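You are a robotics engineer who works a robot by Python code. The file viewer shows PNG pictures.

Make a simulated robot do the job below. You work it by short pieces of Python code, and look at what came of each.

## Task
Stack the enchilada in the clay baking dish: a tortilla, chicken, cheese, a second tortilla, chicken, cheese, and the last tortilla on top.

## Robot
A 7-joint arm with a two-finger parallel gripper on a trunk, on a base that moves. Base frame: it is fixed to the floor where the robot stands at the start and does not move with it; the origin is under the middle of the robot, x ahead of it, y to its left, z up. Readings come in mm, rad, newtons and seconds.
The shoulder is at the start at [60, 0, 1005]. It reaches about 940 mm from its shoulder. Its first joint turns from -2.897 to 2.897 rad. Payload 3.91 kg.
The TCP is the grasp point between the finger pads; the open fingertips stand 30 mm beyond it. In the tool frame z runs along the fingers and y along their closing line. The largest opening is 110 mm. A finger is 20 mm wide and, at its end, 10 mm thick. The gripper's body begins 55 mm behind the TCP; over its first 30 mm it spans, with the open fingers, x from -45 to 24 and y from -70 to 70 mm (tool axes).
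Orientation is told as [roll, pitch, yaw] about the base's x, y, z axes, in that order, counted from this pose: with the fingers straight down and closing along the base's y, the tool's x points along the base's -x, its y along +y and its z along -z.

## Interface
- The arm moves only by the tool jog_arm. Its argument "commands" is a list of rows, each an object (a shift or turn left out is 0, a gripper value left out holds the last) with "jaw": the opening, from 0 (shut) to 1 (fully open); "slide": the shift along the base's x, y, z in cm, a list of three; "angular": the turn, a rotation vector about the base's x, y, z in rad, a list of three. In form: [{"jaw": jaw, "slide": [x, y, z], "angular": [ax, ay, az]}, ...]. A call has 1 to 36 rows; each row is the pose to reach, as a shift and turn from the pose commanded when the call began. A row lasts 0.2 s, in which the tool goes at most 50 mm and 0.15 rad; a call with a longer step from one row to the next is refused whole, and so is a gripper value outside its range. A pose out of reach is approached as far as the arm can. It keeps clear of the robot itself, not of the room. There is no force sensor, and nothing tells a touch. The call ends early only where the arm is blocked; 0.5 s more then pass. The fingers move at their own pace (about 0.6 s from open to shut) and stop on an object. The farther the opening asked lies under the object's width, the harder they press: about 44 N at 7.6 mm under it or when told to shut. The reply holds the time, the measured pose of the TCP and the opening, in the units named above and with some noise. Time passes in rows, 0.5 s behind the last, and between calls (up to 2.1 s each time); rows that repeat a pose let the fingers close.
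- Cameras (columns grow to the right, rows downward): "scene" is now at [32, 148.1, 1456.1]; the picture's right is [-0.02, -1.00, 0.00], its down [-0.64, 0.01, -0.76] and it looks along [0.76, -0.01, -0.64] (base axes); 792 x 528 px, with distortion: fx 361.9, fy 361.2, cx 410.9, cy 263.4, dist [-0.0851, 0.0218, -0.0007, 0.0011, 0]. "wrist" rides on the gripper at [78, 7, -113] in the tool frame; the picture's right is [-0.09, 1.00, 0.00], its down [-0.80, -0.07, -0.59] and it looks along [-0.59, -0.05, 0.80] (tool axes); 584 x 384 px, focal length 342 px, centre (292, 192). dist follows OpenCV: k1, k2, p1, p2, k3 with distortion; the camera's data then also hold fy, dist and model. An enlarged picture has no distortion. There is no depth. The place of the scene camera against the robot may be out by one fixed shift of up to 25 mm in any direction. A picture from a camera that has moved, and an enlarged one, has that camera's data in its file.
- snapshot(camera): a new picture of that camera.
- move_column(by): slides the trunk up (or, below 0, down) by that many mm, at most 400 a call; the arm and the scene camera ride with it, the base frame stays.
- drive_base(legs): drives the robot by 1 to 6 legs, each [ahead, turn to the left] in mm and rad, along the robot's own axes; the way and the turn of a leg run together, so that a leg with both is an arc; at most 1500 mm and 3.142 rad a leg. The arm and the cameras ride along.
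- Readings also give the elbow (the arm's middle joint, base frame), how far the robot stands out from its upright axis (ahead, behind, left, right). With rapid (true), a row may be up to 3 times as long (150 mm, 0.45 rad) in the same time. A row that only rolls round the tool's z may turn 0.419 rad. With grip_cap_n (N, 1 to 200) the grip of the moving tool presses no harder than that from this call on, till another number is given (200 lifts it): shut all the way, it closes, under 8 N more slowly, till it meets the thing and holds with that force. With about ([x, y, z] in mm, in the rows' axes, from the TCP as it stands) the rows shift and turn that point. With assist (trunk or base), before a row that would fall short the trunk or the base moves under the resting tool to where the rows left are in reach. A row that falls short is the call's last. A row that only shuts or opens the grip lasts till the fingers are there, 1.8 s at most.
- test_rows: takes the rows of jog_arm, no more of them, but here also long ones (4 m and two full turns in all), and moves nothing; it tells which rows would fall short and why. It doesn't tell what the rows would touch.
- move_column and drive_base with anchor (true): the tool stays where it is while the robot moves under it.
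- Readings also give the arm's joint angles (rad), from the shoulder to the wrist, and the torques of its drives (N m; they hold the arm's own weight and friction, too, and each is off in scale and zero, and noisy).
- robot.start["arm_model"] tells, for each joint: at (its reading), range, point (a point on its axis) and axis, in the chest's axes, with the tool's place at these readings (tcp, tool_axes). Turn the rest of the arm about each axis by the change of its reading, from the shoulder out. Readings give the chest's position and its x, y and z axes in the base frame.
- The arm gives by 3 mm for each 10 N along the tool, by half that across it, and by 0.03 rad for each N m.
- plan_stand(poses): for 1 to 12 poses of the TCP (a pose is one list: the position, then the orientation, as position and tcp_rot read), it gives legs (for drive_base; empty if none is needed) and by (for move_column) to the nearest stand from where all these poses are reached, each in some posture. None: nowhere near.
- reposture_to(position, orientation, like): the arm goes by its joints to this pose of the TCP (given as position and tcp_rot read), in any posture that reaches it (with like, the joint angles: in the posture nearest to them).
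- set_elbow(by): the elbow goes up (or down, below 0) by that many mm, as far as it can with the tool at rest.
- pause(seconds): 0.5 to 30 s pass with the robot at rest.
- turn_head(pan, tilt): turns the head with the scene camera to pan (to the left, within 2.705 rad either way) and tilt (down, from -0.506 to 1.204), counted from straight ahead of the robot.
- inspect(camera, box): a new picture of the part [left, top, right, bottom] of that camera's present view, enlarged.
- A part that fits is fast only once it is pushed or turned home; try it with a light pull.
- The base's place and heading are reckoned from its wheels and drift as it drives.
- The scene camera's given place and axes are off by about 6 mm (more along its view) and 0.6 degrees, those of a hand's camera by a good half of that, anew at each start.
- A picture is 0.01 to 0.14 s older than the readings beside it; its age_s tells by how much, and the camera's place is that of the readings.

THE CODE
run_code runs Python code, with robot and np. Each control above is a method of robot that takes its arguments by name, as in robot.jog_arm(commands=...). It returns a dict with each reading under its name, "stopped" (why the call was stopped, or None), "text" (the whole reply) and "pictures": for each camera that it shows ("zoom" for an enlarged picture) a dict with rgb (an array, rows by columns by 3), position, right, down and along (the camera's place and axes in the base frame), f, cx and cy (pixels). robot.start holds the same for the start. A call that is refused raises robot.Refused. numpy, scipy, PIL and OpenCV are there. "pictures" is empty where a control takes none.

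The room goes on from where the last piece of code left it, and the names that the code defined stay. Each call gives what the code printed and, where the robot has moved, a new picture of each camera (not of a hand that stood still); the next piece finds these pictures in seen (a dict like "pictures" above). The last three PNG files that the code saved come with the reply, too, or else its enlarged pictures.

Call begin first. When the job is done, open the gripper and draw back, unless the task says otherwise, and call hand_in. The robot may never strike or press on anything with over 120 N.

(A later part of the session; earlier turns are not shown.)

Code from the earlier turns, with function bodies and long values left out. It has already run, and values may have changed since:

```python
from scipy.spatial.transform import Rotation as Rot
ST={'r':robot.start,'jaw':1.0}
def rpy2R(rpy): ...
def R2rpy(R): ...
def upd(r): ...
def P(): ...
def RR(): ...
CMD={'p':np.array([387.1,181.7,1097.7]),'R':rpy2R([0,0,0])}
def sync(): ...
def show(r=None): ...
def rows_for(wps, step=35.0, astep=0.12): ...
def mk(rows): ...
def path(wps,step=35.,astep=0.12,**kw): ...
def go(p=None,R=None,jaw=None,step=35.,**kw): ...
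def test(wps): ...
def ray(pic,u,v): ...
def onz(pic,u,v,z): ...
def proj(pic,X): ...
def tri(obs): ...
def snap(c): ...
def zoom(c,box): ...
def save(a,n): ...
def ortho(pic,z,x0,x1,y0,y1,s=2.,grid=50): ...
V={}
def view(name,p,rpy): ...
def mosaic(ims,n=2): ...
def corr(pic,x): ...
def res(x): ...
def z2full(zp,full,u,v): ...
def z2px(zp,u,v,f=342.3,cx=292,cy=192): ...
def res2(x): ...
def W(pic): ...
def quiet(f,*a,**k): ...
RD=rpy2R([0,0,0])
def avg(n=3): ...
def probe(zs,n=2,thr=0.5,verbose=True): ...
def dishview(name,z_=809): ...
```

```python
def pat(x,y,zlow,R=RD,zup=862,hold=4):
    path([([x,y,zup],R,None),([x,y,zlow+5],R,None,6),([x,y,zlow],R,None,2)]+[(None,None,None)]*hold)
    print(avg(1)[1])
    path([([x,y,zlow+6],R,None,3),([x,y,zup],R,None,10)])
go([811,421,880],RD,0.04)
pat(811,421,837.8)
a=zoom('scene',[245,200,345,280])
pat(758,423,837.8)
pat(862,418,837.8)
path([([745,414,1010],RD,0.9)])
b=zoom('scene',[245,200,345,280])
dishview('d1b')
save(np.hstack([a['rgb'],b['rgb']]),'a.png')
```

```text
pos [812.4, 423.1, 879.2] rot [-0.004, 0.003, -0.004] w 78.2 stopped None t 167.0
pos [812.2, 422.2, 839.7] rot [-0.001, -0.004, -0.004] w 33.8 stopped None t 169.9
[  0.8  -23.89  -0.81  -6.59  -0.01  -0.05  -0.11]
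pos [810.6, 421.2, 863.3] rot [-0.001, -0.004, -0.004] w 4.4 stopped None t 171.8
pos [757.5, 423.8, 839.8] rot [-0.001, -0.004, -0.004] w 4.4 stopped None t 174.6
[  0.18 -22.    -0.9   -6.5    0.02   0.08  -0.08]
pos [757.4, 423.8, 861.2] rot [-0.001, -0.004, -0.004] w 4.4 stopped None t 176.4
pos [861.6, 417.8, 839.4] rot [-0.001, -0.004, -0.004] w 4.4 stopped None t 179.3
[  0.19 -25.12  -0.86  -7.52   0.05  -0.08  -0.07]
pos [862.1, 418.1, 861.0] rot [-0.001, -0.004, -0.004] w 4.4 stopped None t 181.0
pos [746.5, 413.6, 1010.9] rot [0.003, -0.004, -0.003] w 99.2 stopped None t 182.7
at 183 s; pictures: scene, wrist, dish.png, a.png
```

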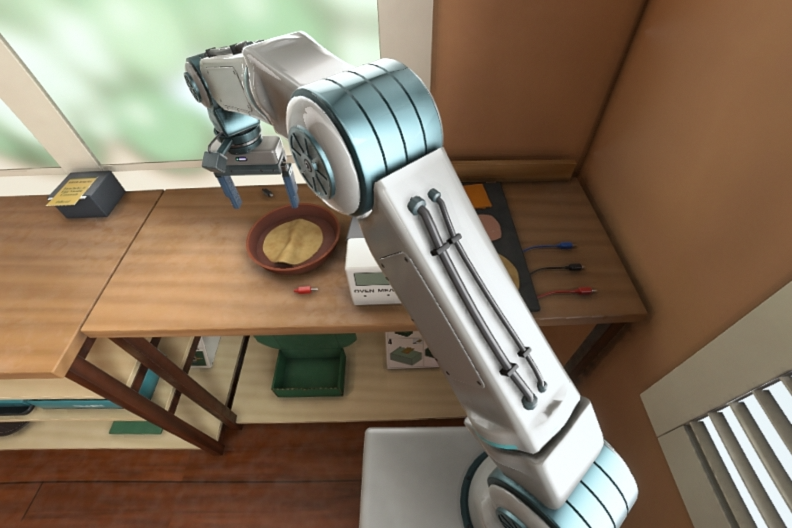

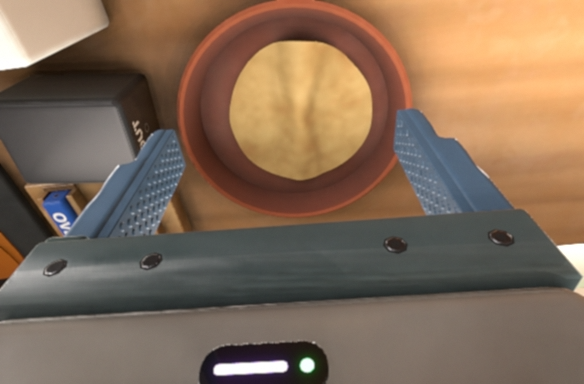

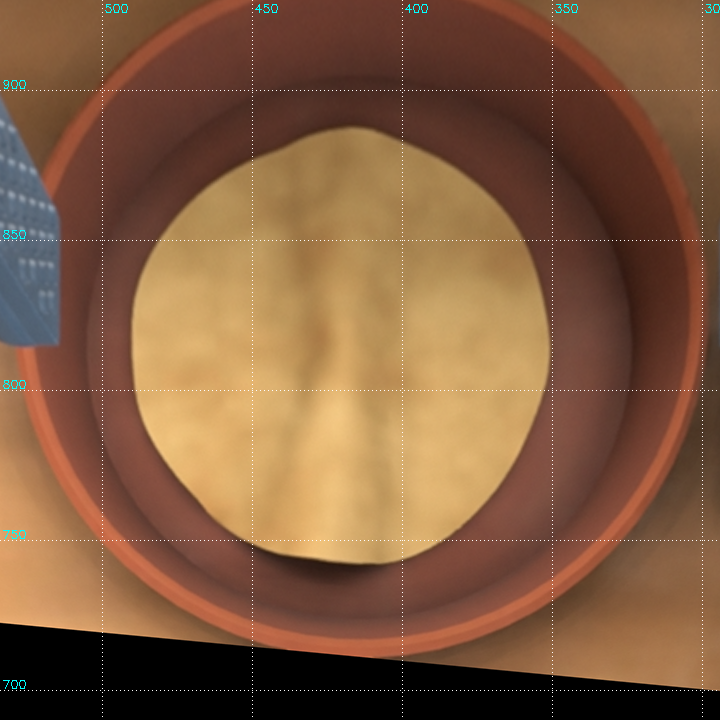

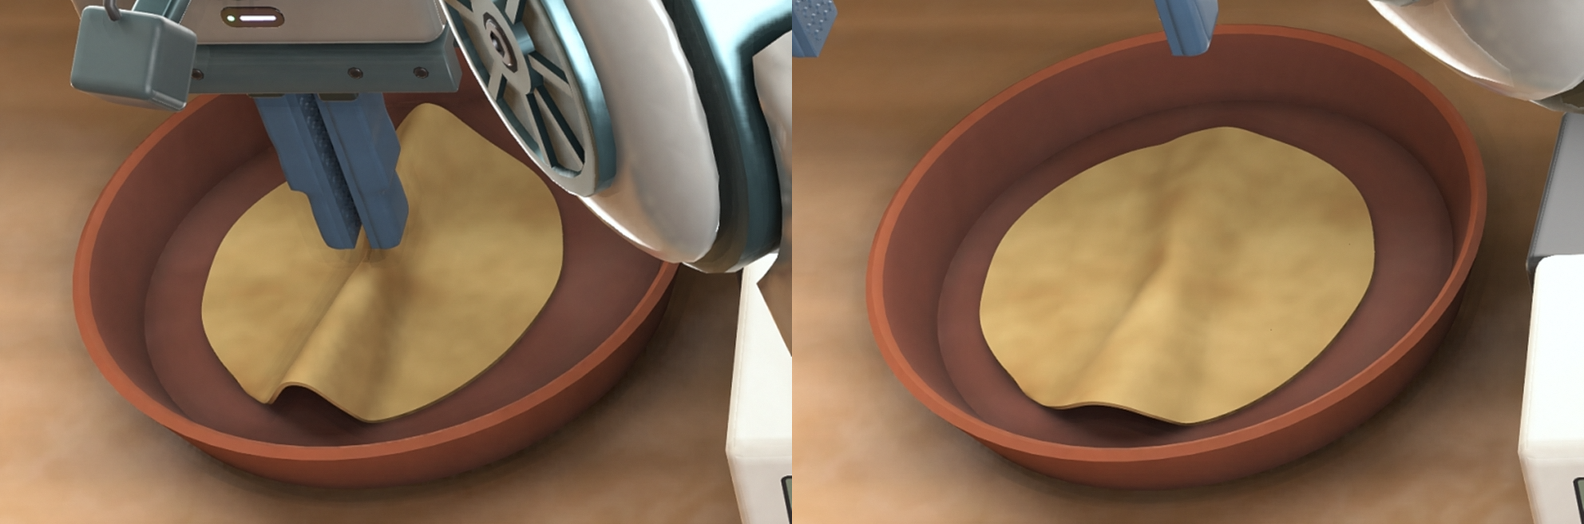

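```python
def jaw(j,**kw):
    for i in range(4):
        r=quiet(path,[(None,None,j)],**kw)
        if abs(r['gripper_width']-j*110)<1.5: break
    print('jaw',r['gripper_width'])
jaw(0.3,grip_cap_n=200)
path([([800,421,860],RD,None),([800,421,843],RD,None,6),([800,421,838.2],RD,None,2)])
print(avg(2))
path([(None,None,j) for j in (0.34,0.38,0.42)])
print(avg(2))
a=zoom('scene',[245,200,345,280])
robot.pause(seconds=30)
path([([800,421,850],RD,None,3),([745,414,1010],RD,0.9)])
b=zoom('scene',[245,200,345,280])
dishview('d1c')
save(np.hstack([a['rgb'],b['rgb']]),'a.png')
```

```text
jaw 33.0
pos [800.7, 421.6, 838.5] rot [0.001, 0.0, -0.002] w 33.0 stopped None t 185.9
(array([800.7, 421.5, 838.5]), array([  0.26, -23.38,  -0.81,  -7.01,   0.03,   0.  ,  -0.07]), array([ 0.,  0., -0.]))
pos [800.7, 421.8, 838.5] rot [0.001, 0.0, -0.002] w 46.4 stopped None t 187.9
(array([800.7, 421.8, 838.5]), array([  0.2 , -23.14,  -0.83,  -6.96,   0.04,  -0.01,  -0.07]), array([ 0.,  0., -0.]))
pos [743.8, 414.3, 1010.2] rot [0.003, -0.002, -0.002] w 99.3 stopped None t 221.2
at 221 s; pictures: scene, wrist, dish.png, a.png
```

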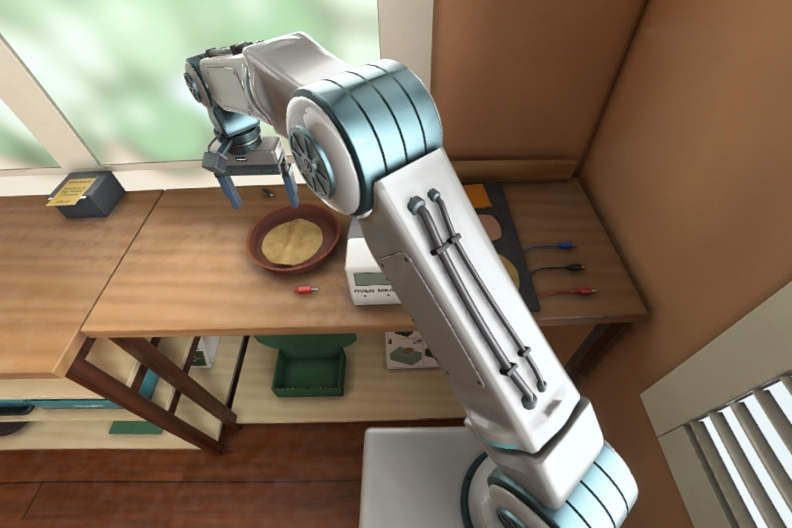

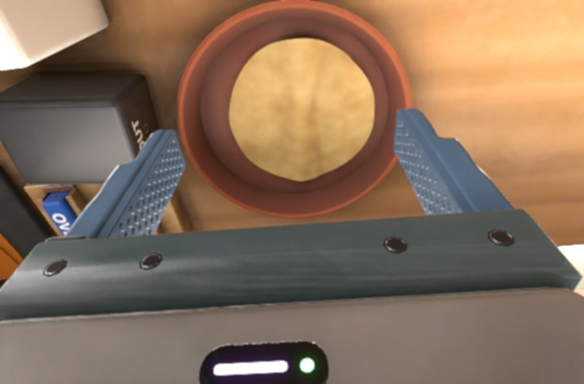

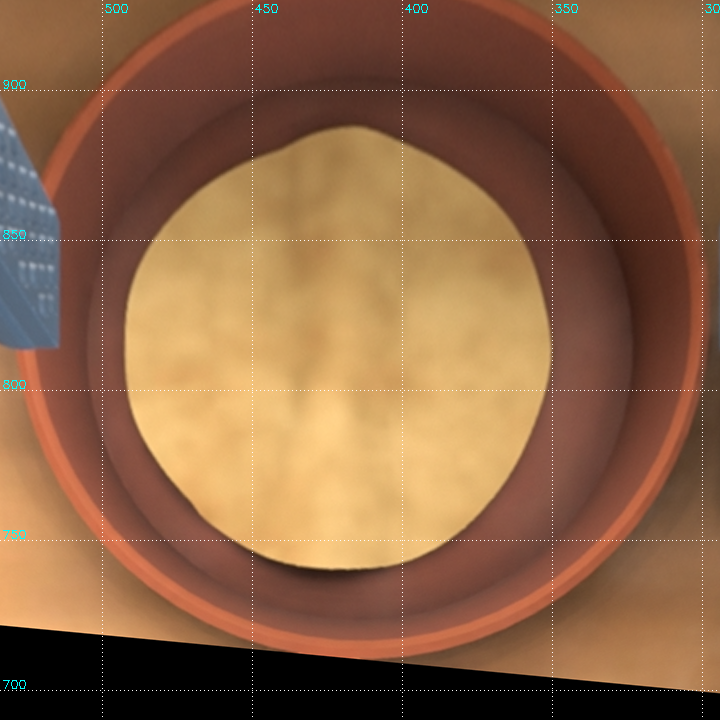

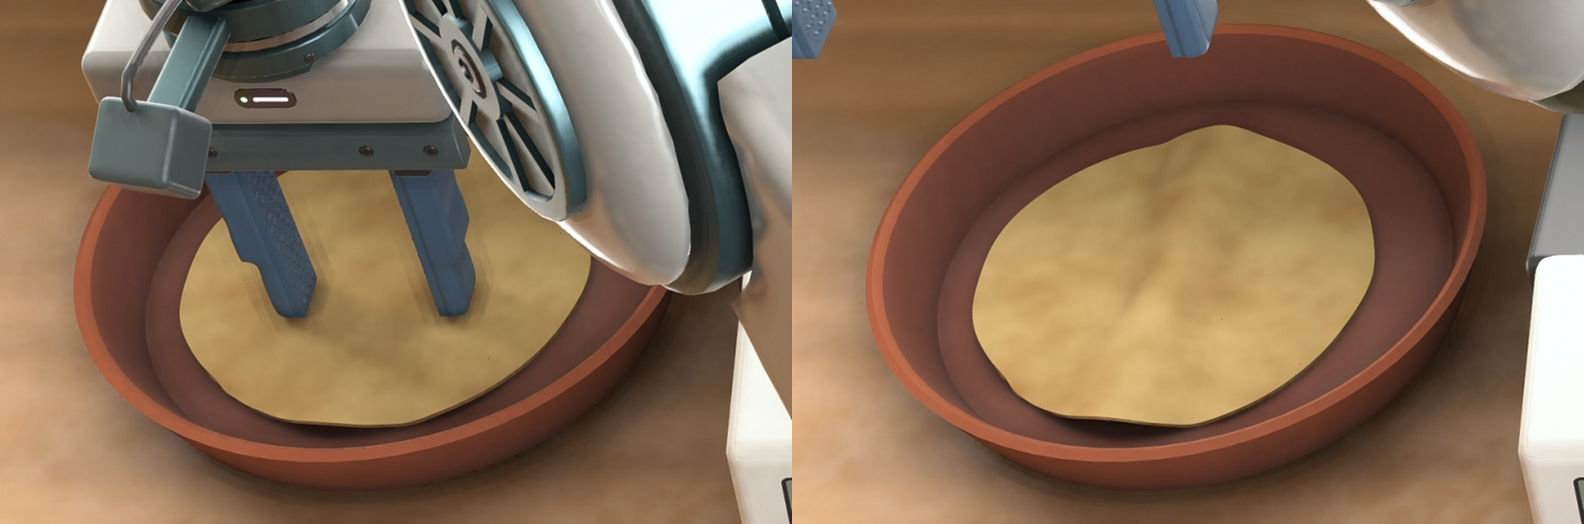

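```python
path([([745,414,1040],RD,None),([790,-10,1040],RD,None),([800,-10,980],RD,None)])
robot.pause(seconds=0.5)
pic=snap('wrist');V['ch']=pic
save(ortho(W(pic),816,740,1000,-130,110,3),'o.png')
jaw(0.42)
path([([845,-13,880],RD,None),([845,-13,857],RD,None,8)])
L=probe(np.arange(853,842,-1.),thr=0.4)
z=zoom('scene',[420,180,540,270])
```

```text
pos [799.2, -9.8, 979.2] rot [0.003, 0.0, 0.0] w 99.3 stopped None t 224.9
jaw 46.4
pos [844.1, -13.0, 857.4] rot [0.003, 0.0, 0.0] w 46.4 stopped None t 227.8
853.0 [-0.9 -0.7 -0.5] [  0.2  -20.66  -1.46  -6.86   0.01   0.01  -0.07] [3. 0. 0.]
852.0 [0.  0.1 0.7] [  0.14 -20.85  -1.45  -6.86   0.02   0.01  -0.06] [3. 0. 0.]
851.0 [-1.2 -0.1  0. ] [  0.21 -20.72  -1.5   -6.75   0.01  -0.01  -0.06] [3. 0. 0.]
850.0 [-1.2  0.7 -1.1] [  0.2  -20.84  -1.53  -6.85   0.02   0.02  -0.08] [3. 0. 0.]
849.0 [ 0.3  0.5 -0.3] [  0.29 -20.86  -1.52  -6.81   0.     0.01  -0.07] [3. 0. 0.]
848.0 [ 0.4  0.3 -0.6] [  0.2  -20.87  -1.42  -6.81   0.01   0.02  -0.08] [3. 0. 0.]
847.0 [0.4 0.3 0.4] [  0.23 -20.76  -1.55  -6.86   0.01   0.02  -0.07] [3. 0. 0.]
846.0 [ 0.7 -0.1 -0.4] [  0.2  -20.27  -1.48  -6.45   0.03   0.    -0.08] [3. 0. 0.]
at 240 s; pictures: scene, wrist, o.png
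```

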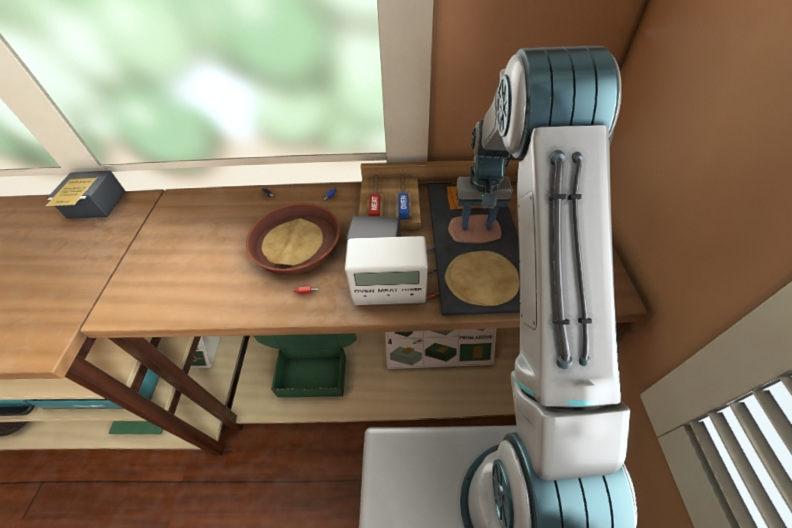

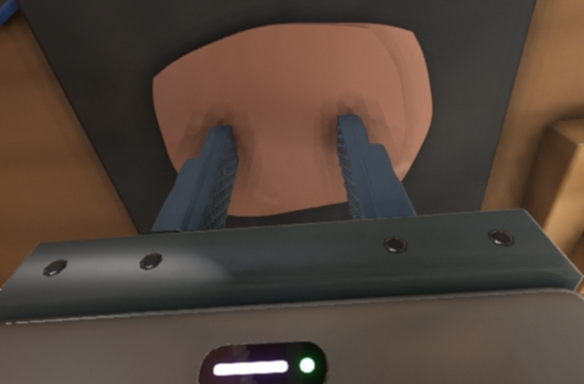

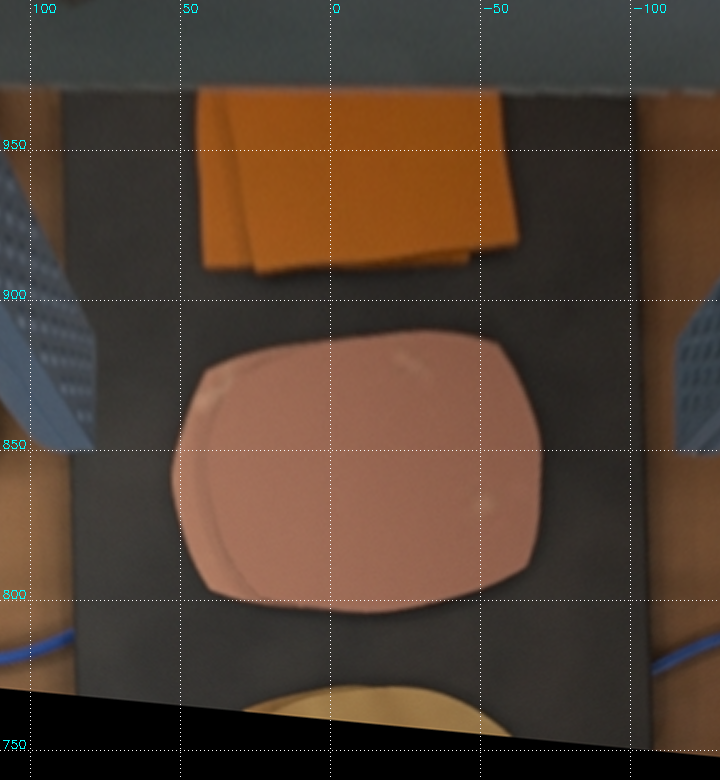

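```python
go([845,-13,845.2])
print(avg(2))
path([(None,None,j) for j in (0.37,0.32,0.27,0.22)],grip_cap_n=12)
print(avg(2))
z=zoom('scene',[425,190,525,260])
```

```text
pos [845.7, -13.1, 845.5] rot [0.003, 0.0, 0.0] w 46.4 stopped None t 240.1
(array([845.7, -13.1, 845.5]), array([  0.18, -19.4 ,  -1.4 ,  -6.17,   0.05,  -0.01,  -0.08]), array([ 0.,  0., -0.]))
pos [845.6, -13.0, 845.4] rot [0.0, 0.0, -0.004] w 23.9 stopped None t 243.7
(array([845.6, -13. , 845.4]), array([  0.15, -19.25,  -1.34,  -5.95,   0.04,   0.04,  -0.07]), array([ 0.,  0., -0.]))
at 245 s; pictures: scene, wrist, 313_zoom.png
```

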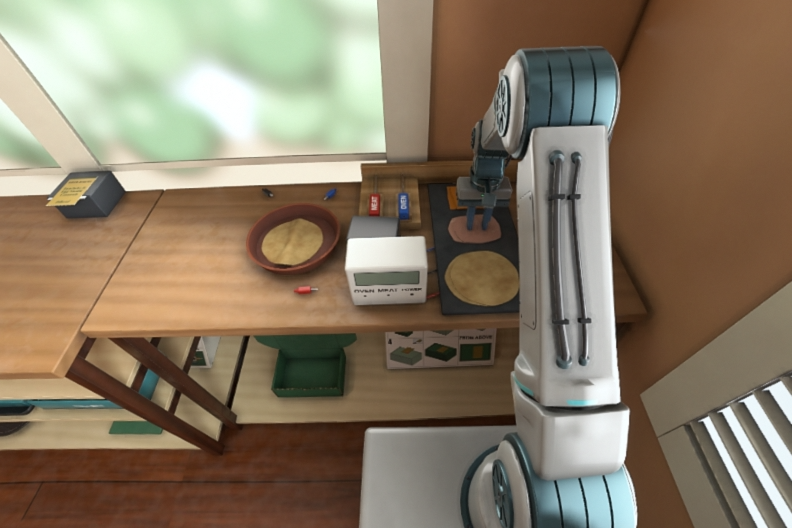

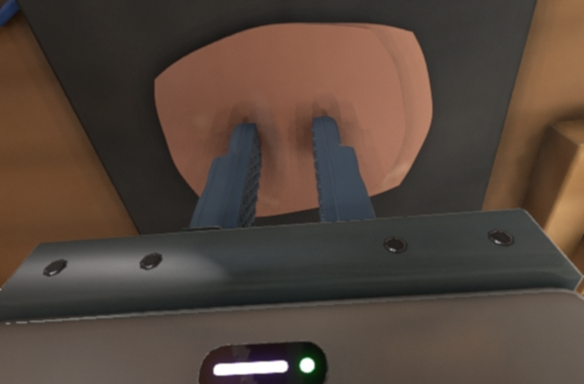

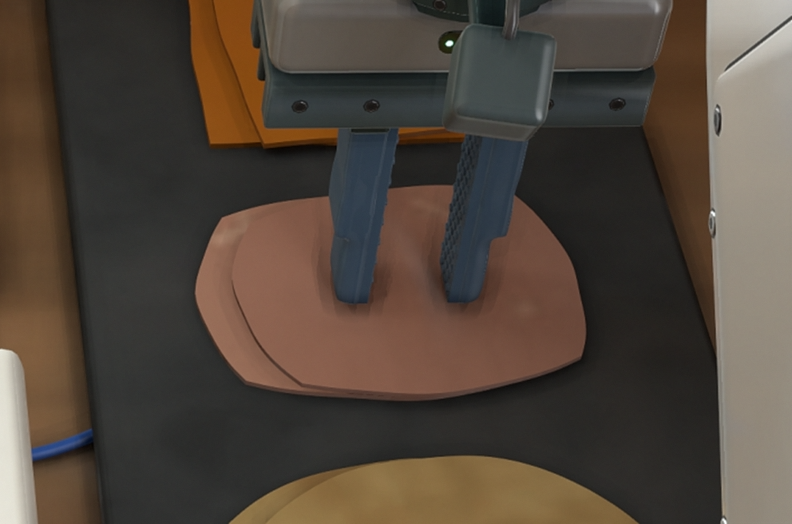

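```python
go([845,-13,856],step=4)
jaw(0.52,grip_cap_n=200)
path([([843,-14,848],RD,None,4),([843,-14,843.8],RD,None,2)])
print(avg(2))
path([(None,None,j) for j in (0.48,0.44,0.40)])
print(avg(2))
z=zoom('scene',[425,190,525,260])
```

```text
pos [846.1, -12.5, 856.1] rot [0.0, 0.0, -0.004] w 23.4 stopped None t 245.6
jaw 56.8
pos [842.8, -14.3, 846.5] rot [0.0, 0.0, -0.004] w 56.5 stopped None t 247.6
(array([842.8, -14.3, 846.5]), array([  0.13, -18.09,  -1.38,  -5.69,   0.02,  -0.09,  -0.06]), array([ 0.,  0., -0.]))
pos [842.6, -14.3, 846.5] rot [0.0, -0.007, -0.004] w 43.6 stopped None t 250.0
(array([842.6, -14.3, 846.5]), array([  0.16, -17.89,  -1.27,  -4.91,   0.04,   0.28,  -0.07]), array([ 0.  , -0.01, -0.  ]))
at 251 s; pictures: scene, wrist, 323_zoom.png
```

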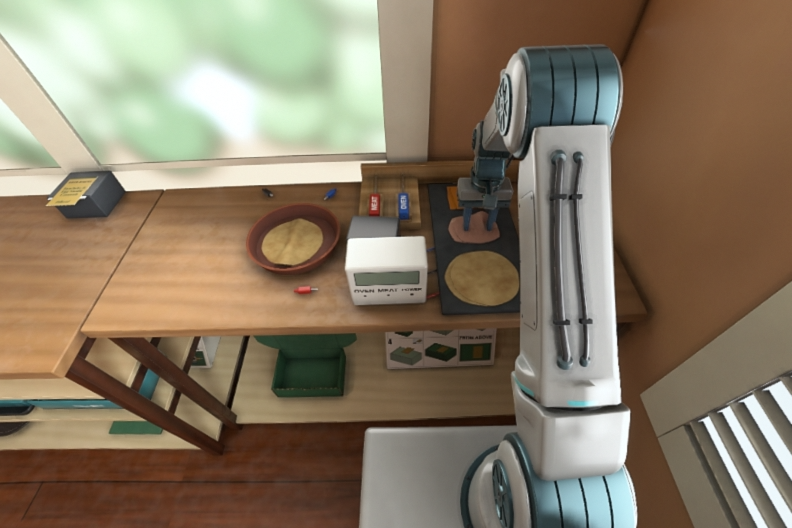

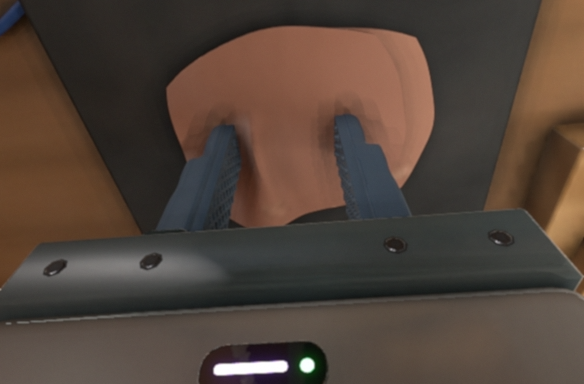

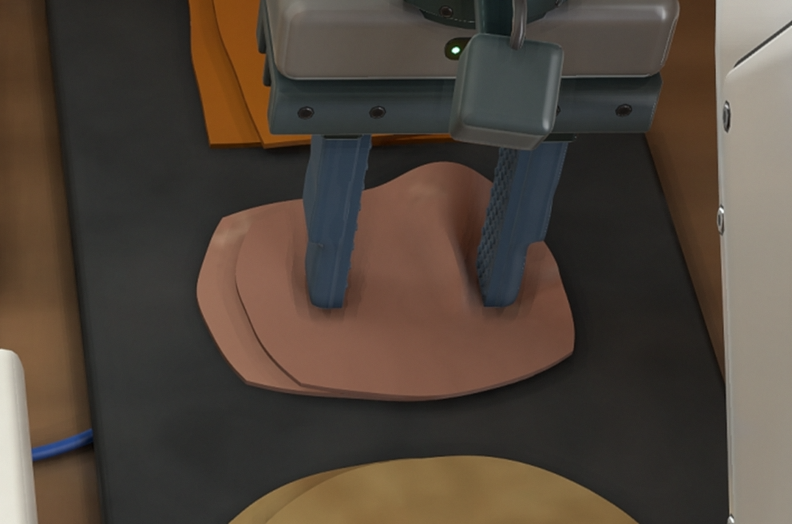

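```python
path([(None,None,j) for j in (0.36,0.32,0.28,0.24)])
print(avg(2))
z=zoom('scene',[425,190,525,260])
z=zoom('wrist',[140,0,460,230])
```

```text
pos [842.7, -14.1, 846.5] rot [0.0, -0.004, -0.003] w 25.7 stopped None t 252.4
(array([842.7, -14.3, 846.5]), array([  0.31, -18.17,  -1.64,  -5.68,  -0.01,  -0.09,  -0.06]), array([ 0., -0., -0.]))
at 253 s; pictures: scene, wrist, 328_zoom.png, 329_zoom.png
```

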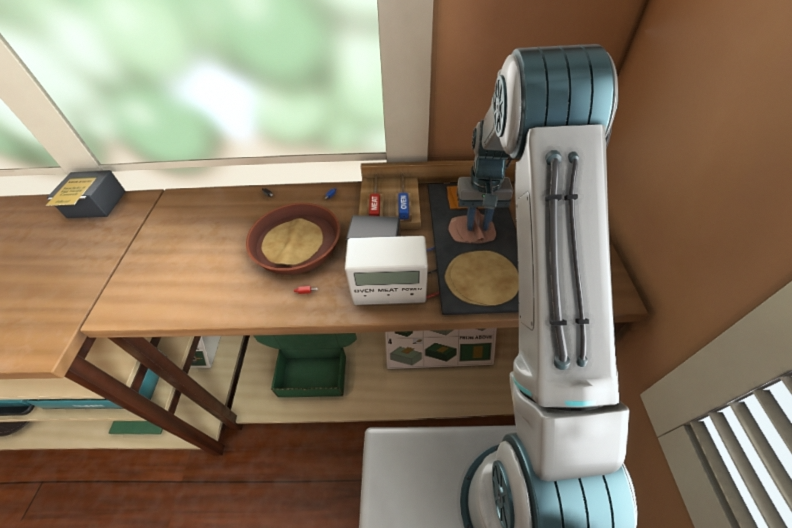

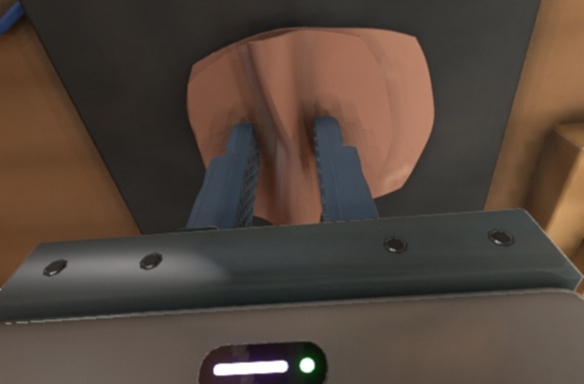

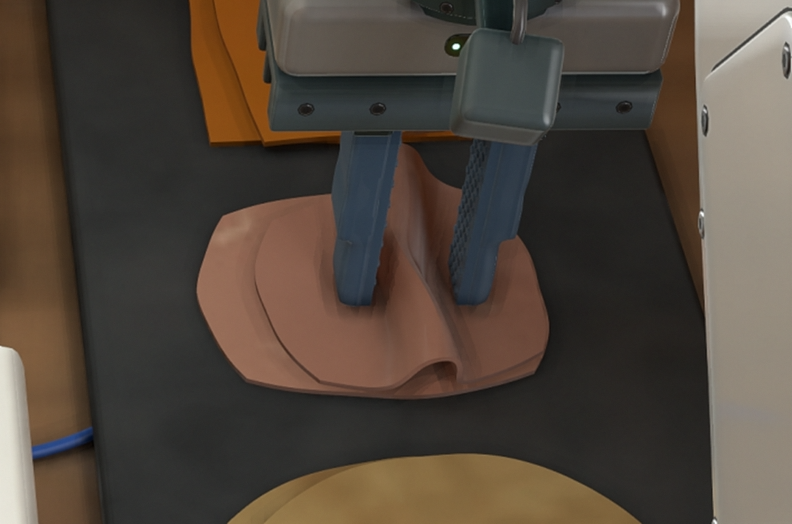

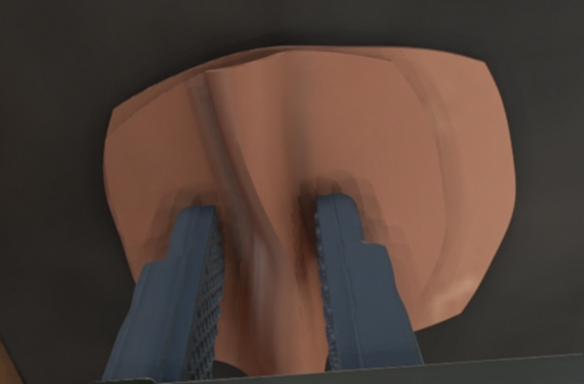

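```python
go([843,-14,844.6])
path([(None,None,j) for j in (0.19,0.14,0.09)],grip_cap_n=10)
path([(None,None,j) for j in (0.05,0.02,0.02,0.02,0.02)])
print(avg(2),ST['r']['gripper_width'])
a=zoom('scene',[425,180,525,260])
go([843,-14,868],step=4)
b=zoom('scene',[425,180,525,260])
```

```text
pos [842.7, -14.3, 846.6] rot [0.0, -0.004, -0.003] w 25.9 stopped None t 253.9
pos [842.4, -14.2, 846.7] rot [0.0, -0.001, -0.004] w 7.7 stopped None t 255.3
pos [842.4, -14.4, 846.7] rot [0.0, -0.001, -0.005] w 3.8 stopped None t 256.5
(array([842.4, -14.4, 846.7]), array([  0.22, -19.17,  -1.55,  -6.09,   0.04,  -0.03,  -0.08]), array([ 0.  , -0.  , -0.01])) 3.8
pos [841.9, -13.6, 868.4] rot [0.0, -0.002, -0.004] w 3.8 stopped None t 259.0
at 259 s; pictures: scene, wrist, 336_zoom.png, 338_zoom.png
```

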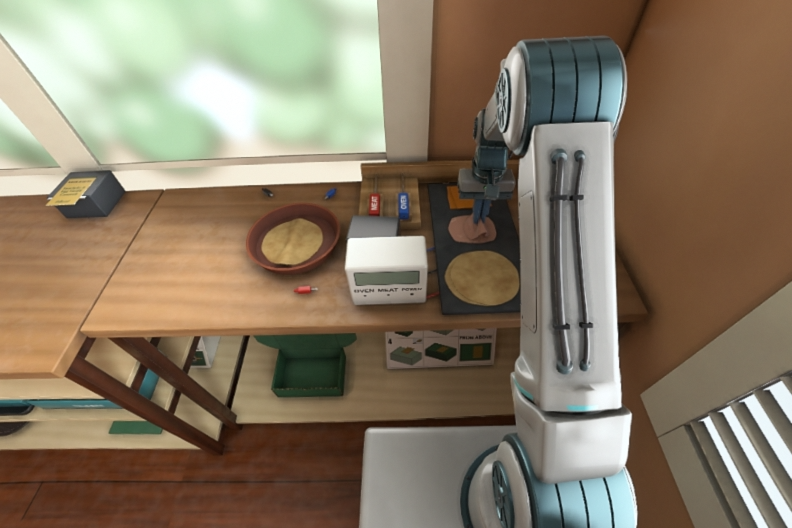

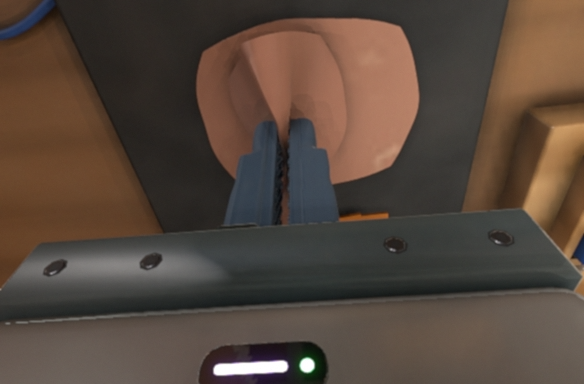

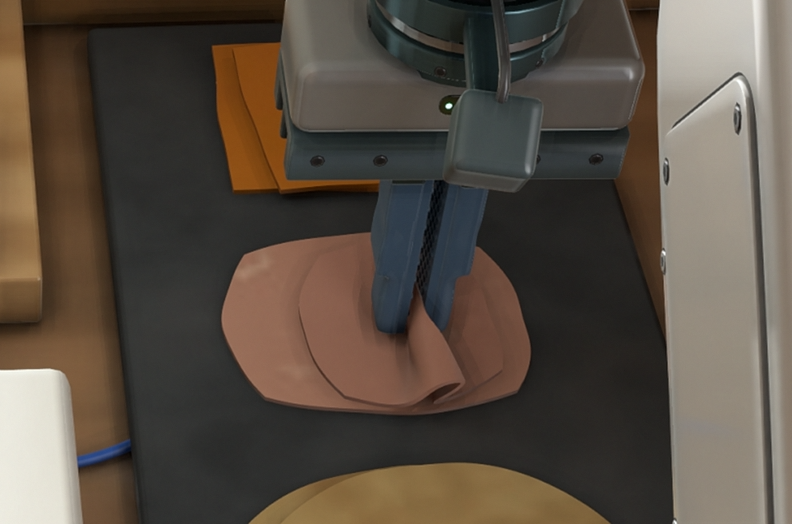

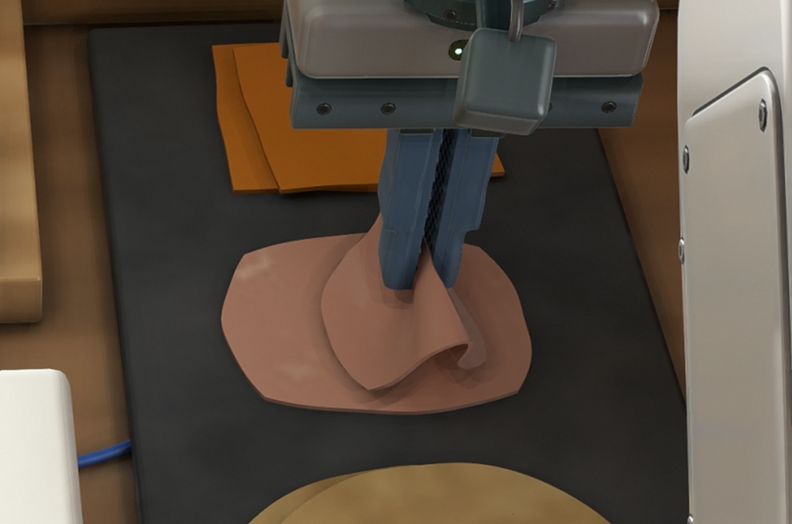

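```python
go([843,-14,910],step=5)
a=zoom('scene',[425,160,525,260])
path([([830,-10,1040],RD,None,18),([812,420,1040],RD,None),([812,420,895],RD,None)],step=22)
z=zoom('scene',[235,190,355,280])
```

```text
pos [842.3, -13.9, 910.1] rot [0.0, -0.002, -0.004] w 3.8 stopped None t 261.1
pos [812.9, 419.9, 896.4] rot [0.0, -0.001, -0.004] w 3.8 stopped None t 268.7
at 269 s; pictures: scene, wrist, 341_zoom.png, 343_zoom.png
```

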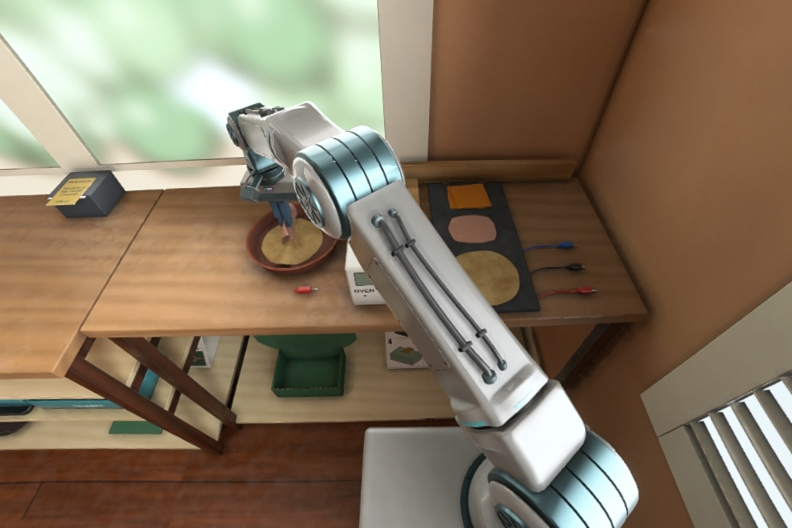

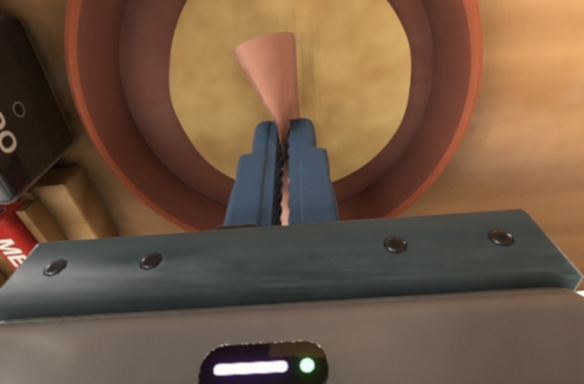

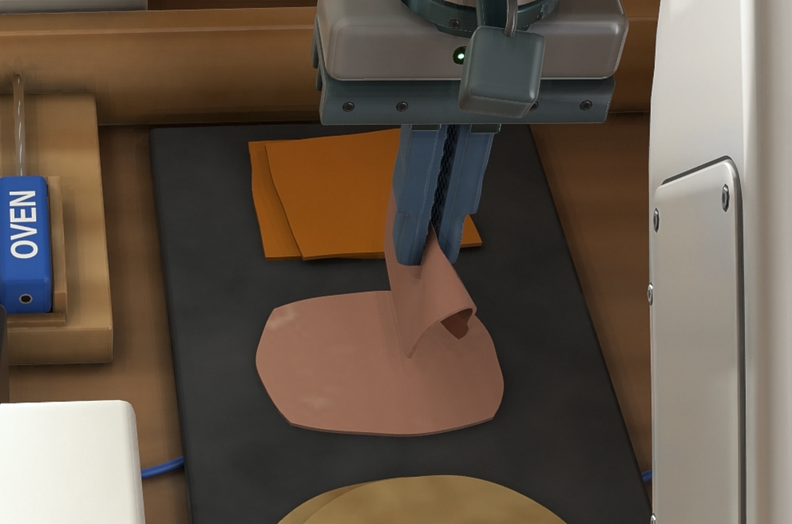

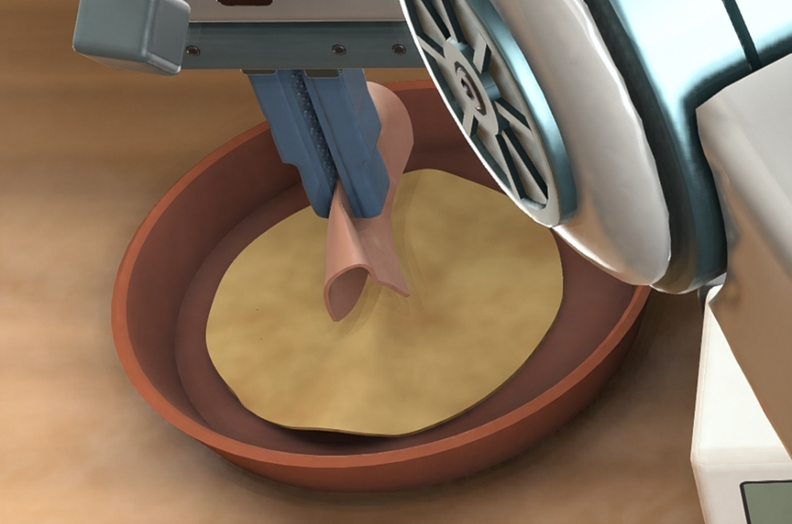

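```python
RY=rpy2R([0,0,0.45])
path([([812,420,1000],RD,None),([760,400,1230],RY,None)],step=22)
upd(robot.turn_head(pan=0.45,tilt=0.5))
s=snap('scene'); c=proj(s,P()+[0,0,-45])[0]; print(c)
z=zoom('scene',[c[0]-60,c[1]-45,c[0]+60,c[1]+45])
```

```text
pos [775.0, 405.5, 1155.0] rot [0.001, -0.004, 0.304] w 3.8 stopped None t 272.2
[434.65 292.02]
at 274 s; pictures: scene, wrist, 348_zoom.png
```

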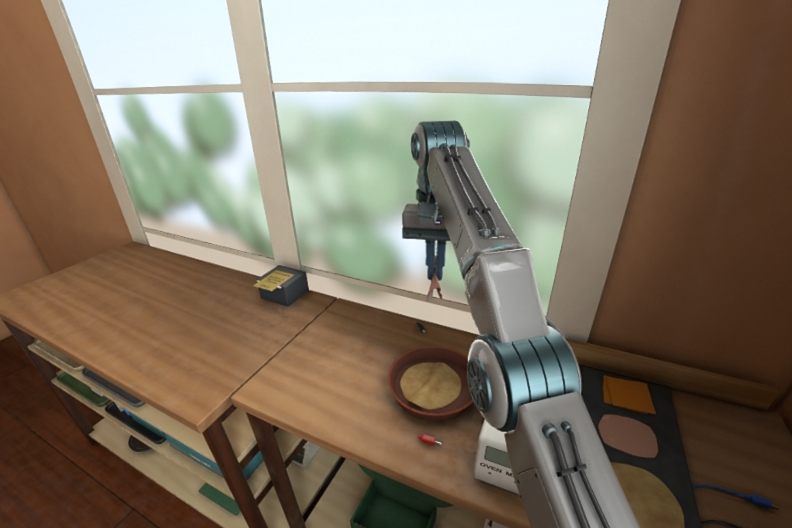

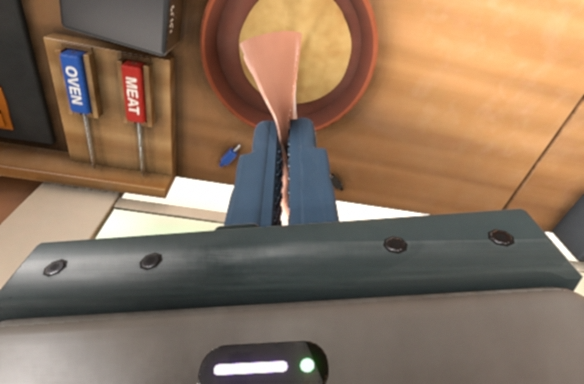

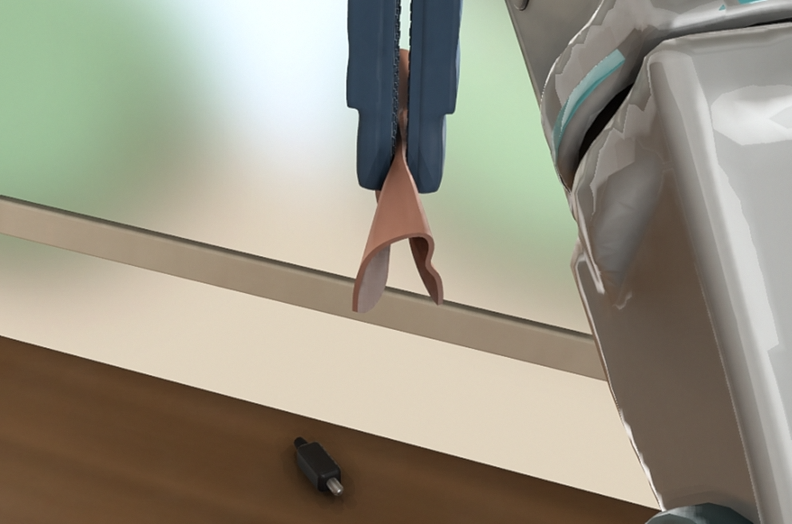

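```python
_path0=path
def path(wps,step=35.,astep=0.12,**kw):
    rows=rows_for(wps,step,astep)
    while rows:
        ch,rows=rows[:36],rows[36:]
        r=upd(robot.jog_arm(commands=mk(ch),**kw))
        CMD['p'],CMD['R'],ST['jaw']=ch[-1][0].copy(),ch[-1][1].copy(),ch[-1][2]
        if r['stopped'] or np.linalg.norm(P()-CMD['p'])>8:
            sync(); raise RuntimeError('short/stopped: '+r['text'])
    show(r); return r
sync()
go([800,415,1050],RD,step=22)
upd(robot.turn_head(pan=0,tilt=0.88))
def resync(n=4):
    # compare the tracked command with the mean of readings in free air
    e=[];er=[]
    p0=CMD['p'].copy()
    for i in range(n):
        quiet(go,p0+[0,0,3*((i+1)%2)]); e.append(P()-CMD['p']); er.append(Rot.from_matrix(RR()@CMD['R'].T).as_rotvec())
    return np.mean(e,0),np.mean(er,0)
e,er=resync(8); print(e,er*1000)
CMD['p']+=e; CMD['R']=Rot.from_rotvec(er).as_matrix()@CMD['R']
path([([812,420,890],RD,None,20),([812,420,876],RD,None,4)])
a=zoom('scene',[245,200,345,280]); w1=snap('wrist')
go([812,420,868],step=3)
b=zoom('scene',[245,200,345,280]); w2=snap('wrist')
save(np.hstack([a['rgb'],b['rgb']]),'a.png');save(np.hstack([w1['rgb'],w2['rgb']]),'b.png')
```

```text
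pos [799.6, 413.8, 1050.7] rot [0.002, 0.007, 0.003] w 3.8 stopped None t 275.1
[-0.22  0.26  0.99] [3. 0. 1.]
pos [812.1, 420.4, 875.6] rot [0.002, 0.0, 0.001] w 3.8 stopped None t 283.5
pos [811.8, 419.9, 867.3] rot [0.002, 0.0, 0.001] w 3.8 stopped None t 284.5
at 285 s; pictures: scene, wrist, a.png, b.png
```

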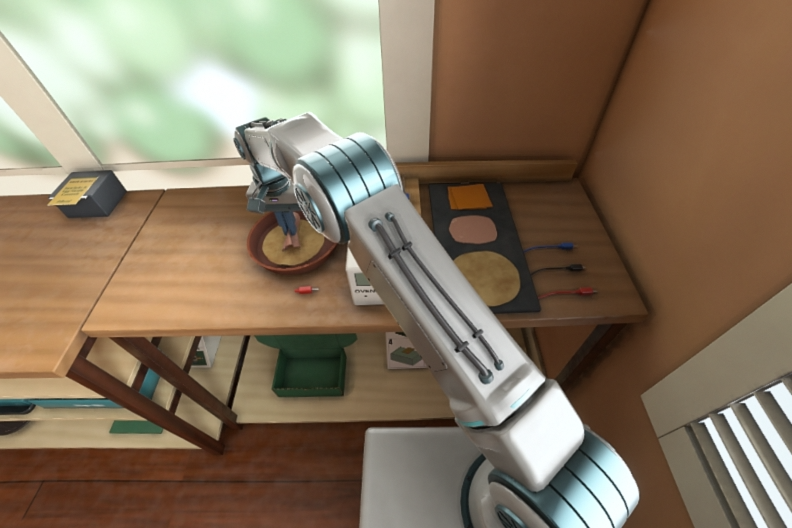

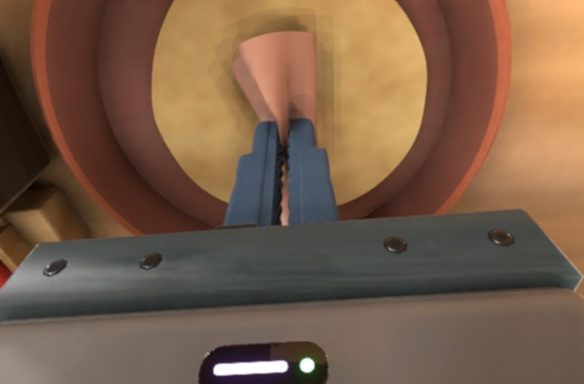

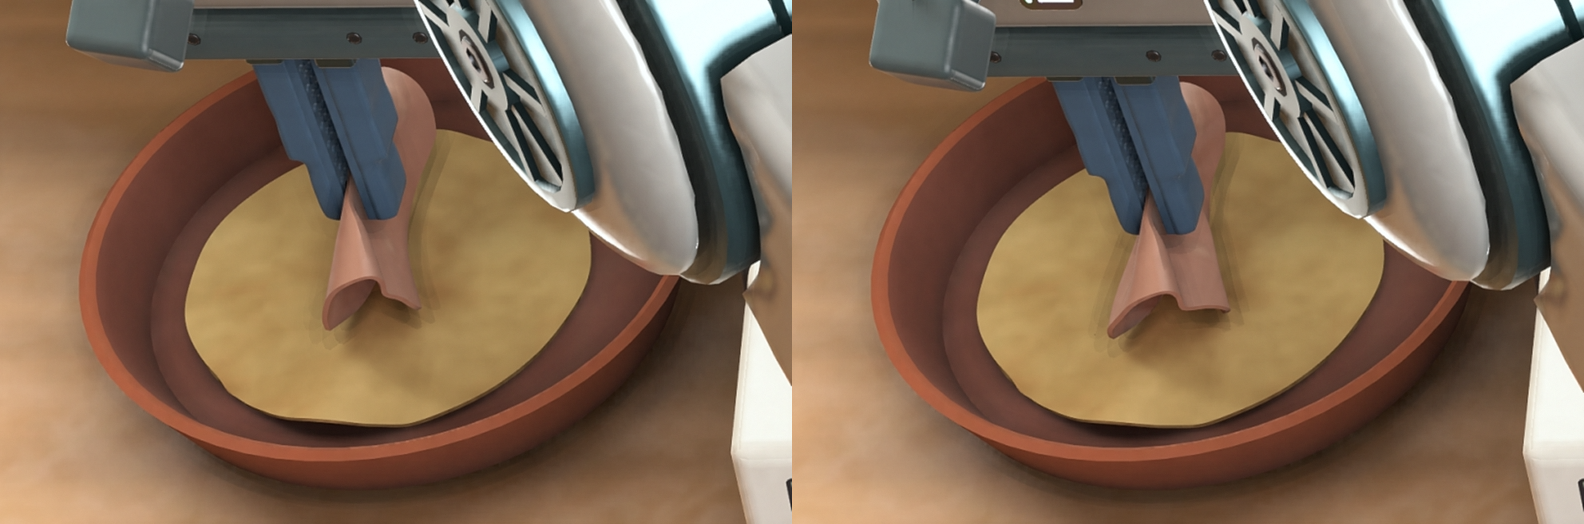

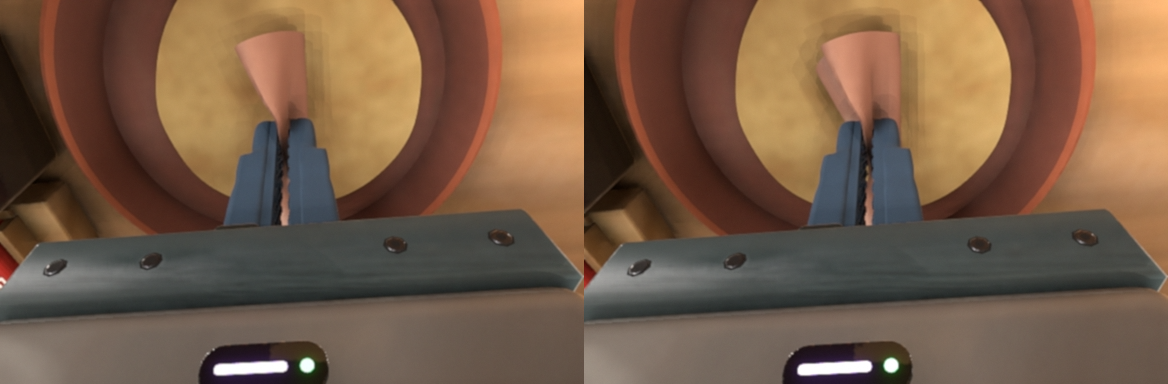

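```python
def rub(x,y,z0,z1,dz=1.0,amp=7,R=RD):
    wps=[];s=1
    for z_ in np.arange(z0,z1-1e-6,-dz):
        d=R@np.array([s*amp,0,0.])
        wps+=[([x+d[0],y+d[1],z_],R,None,8),(None,None,None)]; s=-s
    wps.append(([x,y,z1],R,None,8))
    path(wps)
go([812,420,888],step=5)
rub(812,420,880,868)
a=zoom('scene',[245,200,345,280]); w1=snap('wrist')
rub(812,420,867,860)
b=zoom('scene',[245,200,345,280]); w2=snap('wrist')
save(np.hstack([a['rgb'],b['rgb']]),'a.png');save(np.hstack([w1['rgb'],w2['rgb']]),'b.png')
```

```text
pos [811.9, 419.6, 888.8] rot [0.004, 0.0, 0.001] w 3.8 stopped None t 285.8
pos [811.5, 420.1, 868.3] rot [0.003, 0.002, 0.0] w 3.8 stopped None t 294.4
pos [811.1, 418.9, 860.4] rot [0.004, 0.0, 0.0] w 3.8 stopped None t 299.5
at 300 s; pictures: scene, wrist, a.png, b.png
```

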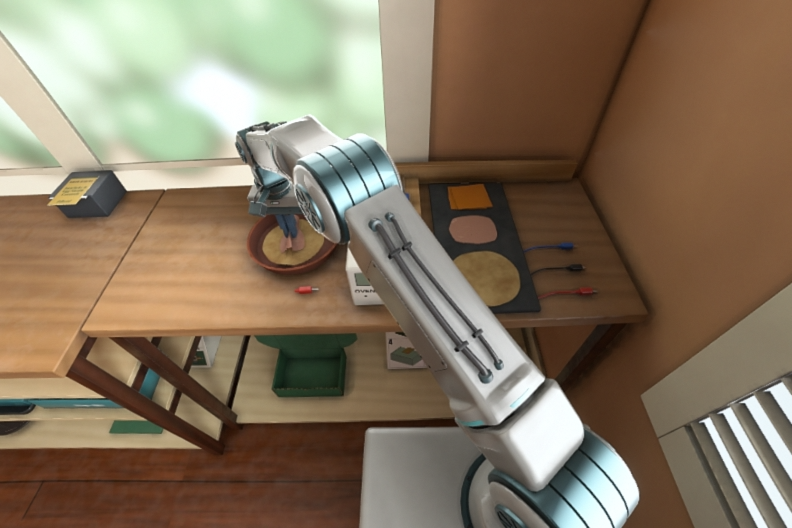

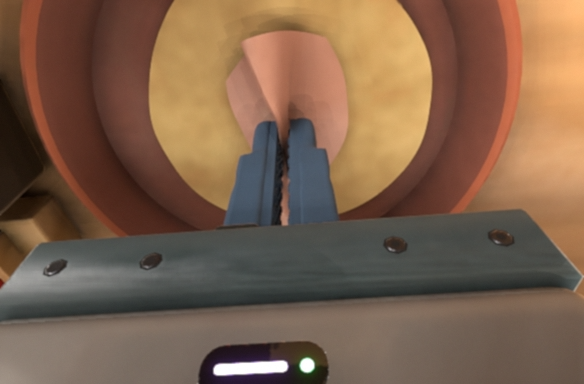

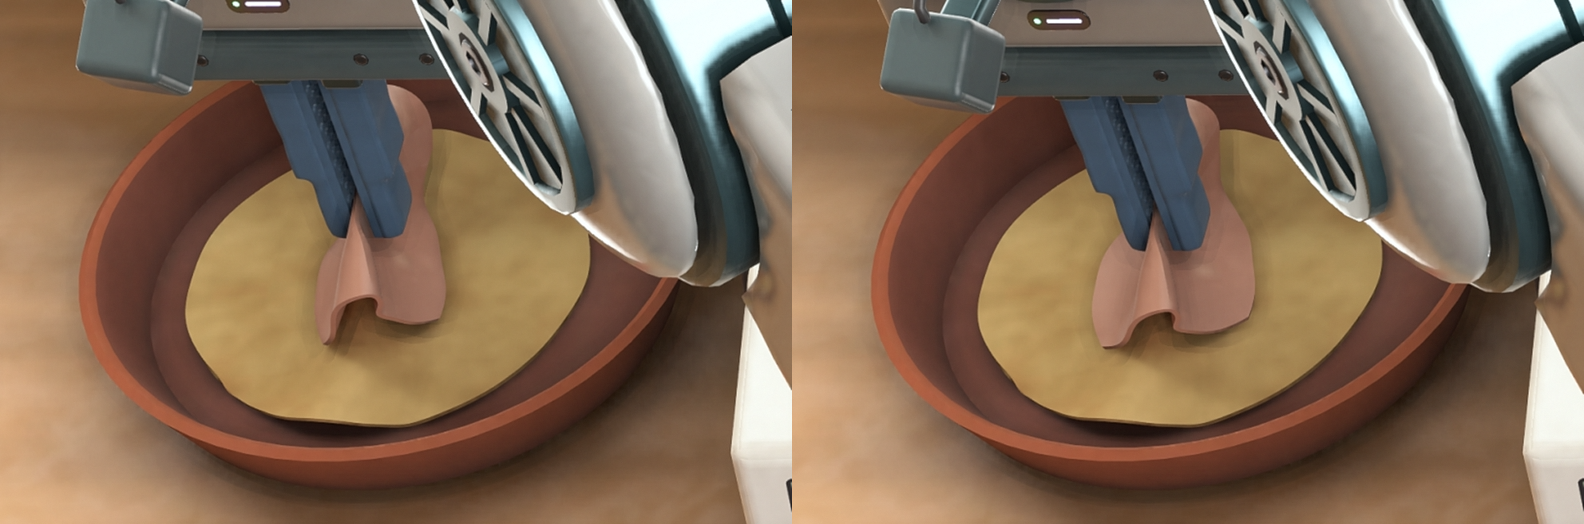

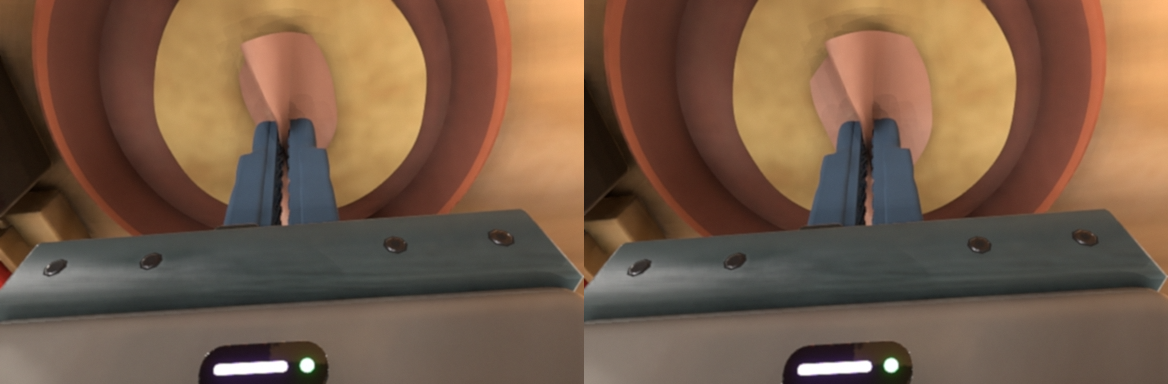

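```python
rub(812,420,859,851,amp=5)
go([812,420,848],step=2)
print(avg(2))
L=probe(np.arange(847,838,-1.),thr=0.7)
b=zoom('scene',[245,200,345,280])
```

```text
pos [812.0, 420.1, 850.0] rot [0.003, 0.002, 0.0] w 3.8 stopped None t 305.3
pos [812.0, 420.2, 847.5] rot [0.004, 0.0, 0.0] w 3.8 stopped None t 306.1
(array([812.1, 420.3, 847.4]), array([  0.21, -25.21,  -1.13,  -7.87,   0.03,   0.01,  -0.04]), array([0., 0., 0.]))
847.0 [ 0.05 -0.8  -0.55] [  0.26 -25.23  -1.1   -7.84   0.04   0.03  -0.02] [4. 0. 0.]
846.0 [ 0.2 -0.1  0.2] [  0.34 -25.06  -1.12  -7.64   0.03   0.04  -0.04] [4. 0. 0.]
845.0 [0.1 0.7 0.1] [  0.35 -24.79  -1.16  -7.62   0.03   0.03  -0.03] [4. 0. 0.]
844.0 [0.1  0.65 1.1 ] [  0.39 -24.77  -1.19  -7.63   0.02   0.04  -0.04] [4. 0. 0.]
843.0 [-0.2 -0.4  1.3] [  0.39 -24.32  -1.17  -7.28  -0.01   0.04  -0.05] [4. 0. 0.]
842.0 [-1.2  0.   0.8] [  0.45 -24.1   -1.21  -7.14   0.     0.15  -0.03] [4. 0. 0.]
841.0 [0.4 0.8 0.2] [  0.34 -23.8   -1.06  -7.05   0.04   0.03  -0.04] [ 3.  0. -1.]
at 318 s; pictures: scene, wrist, 401_zoom.png
```

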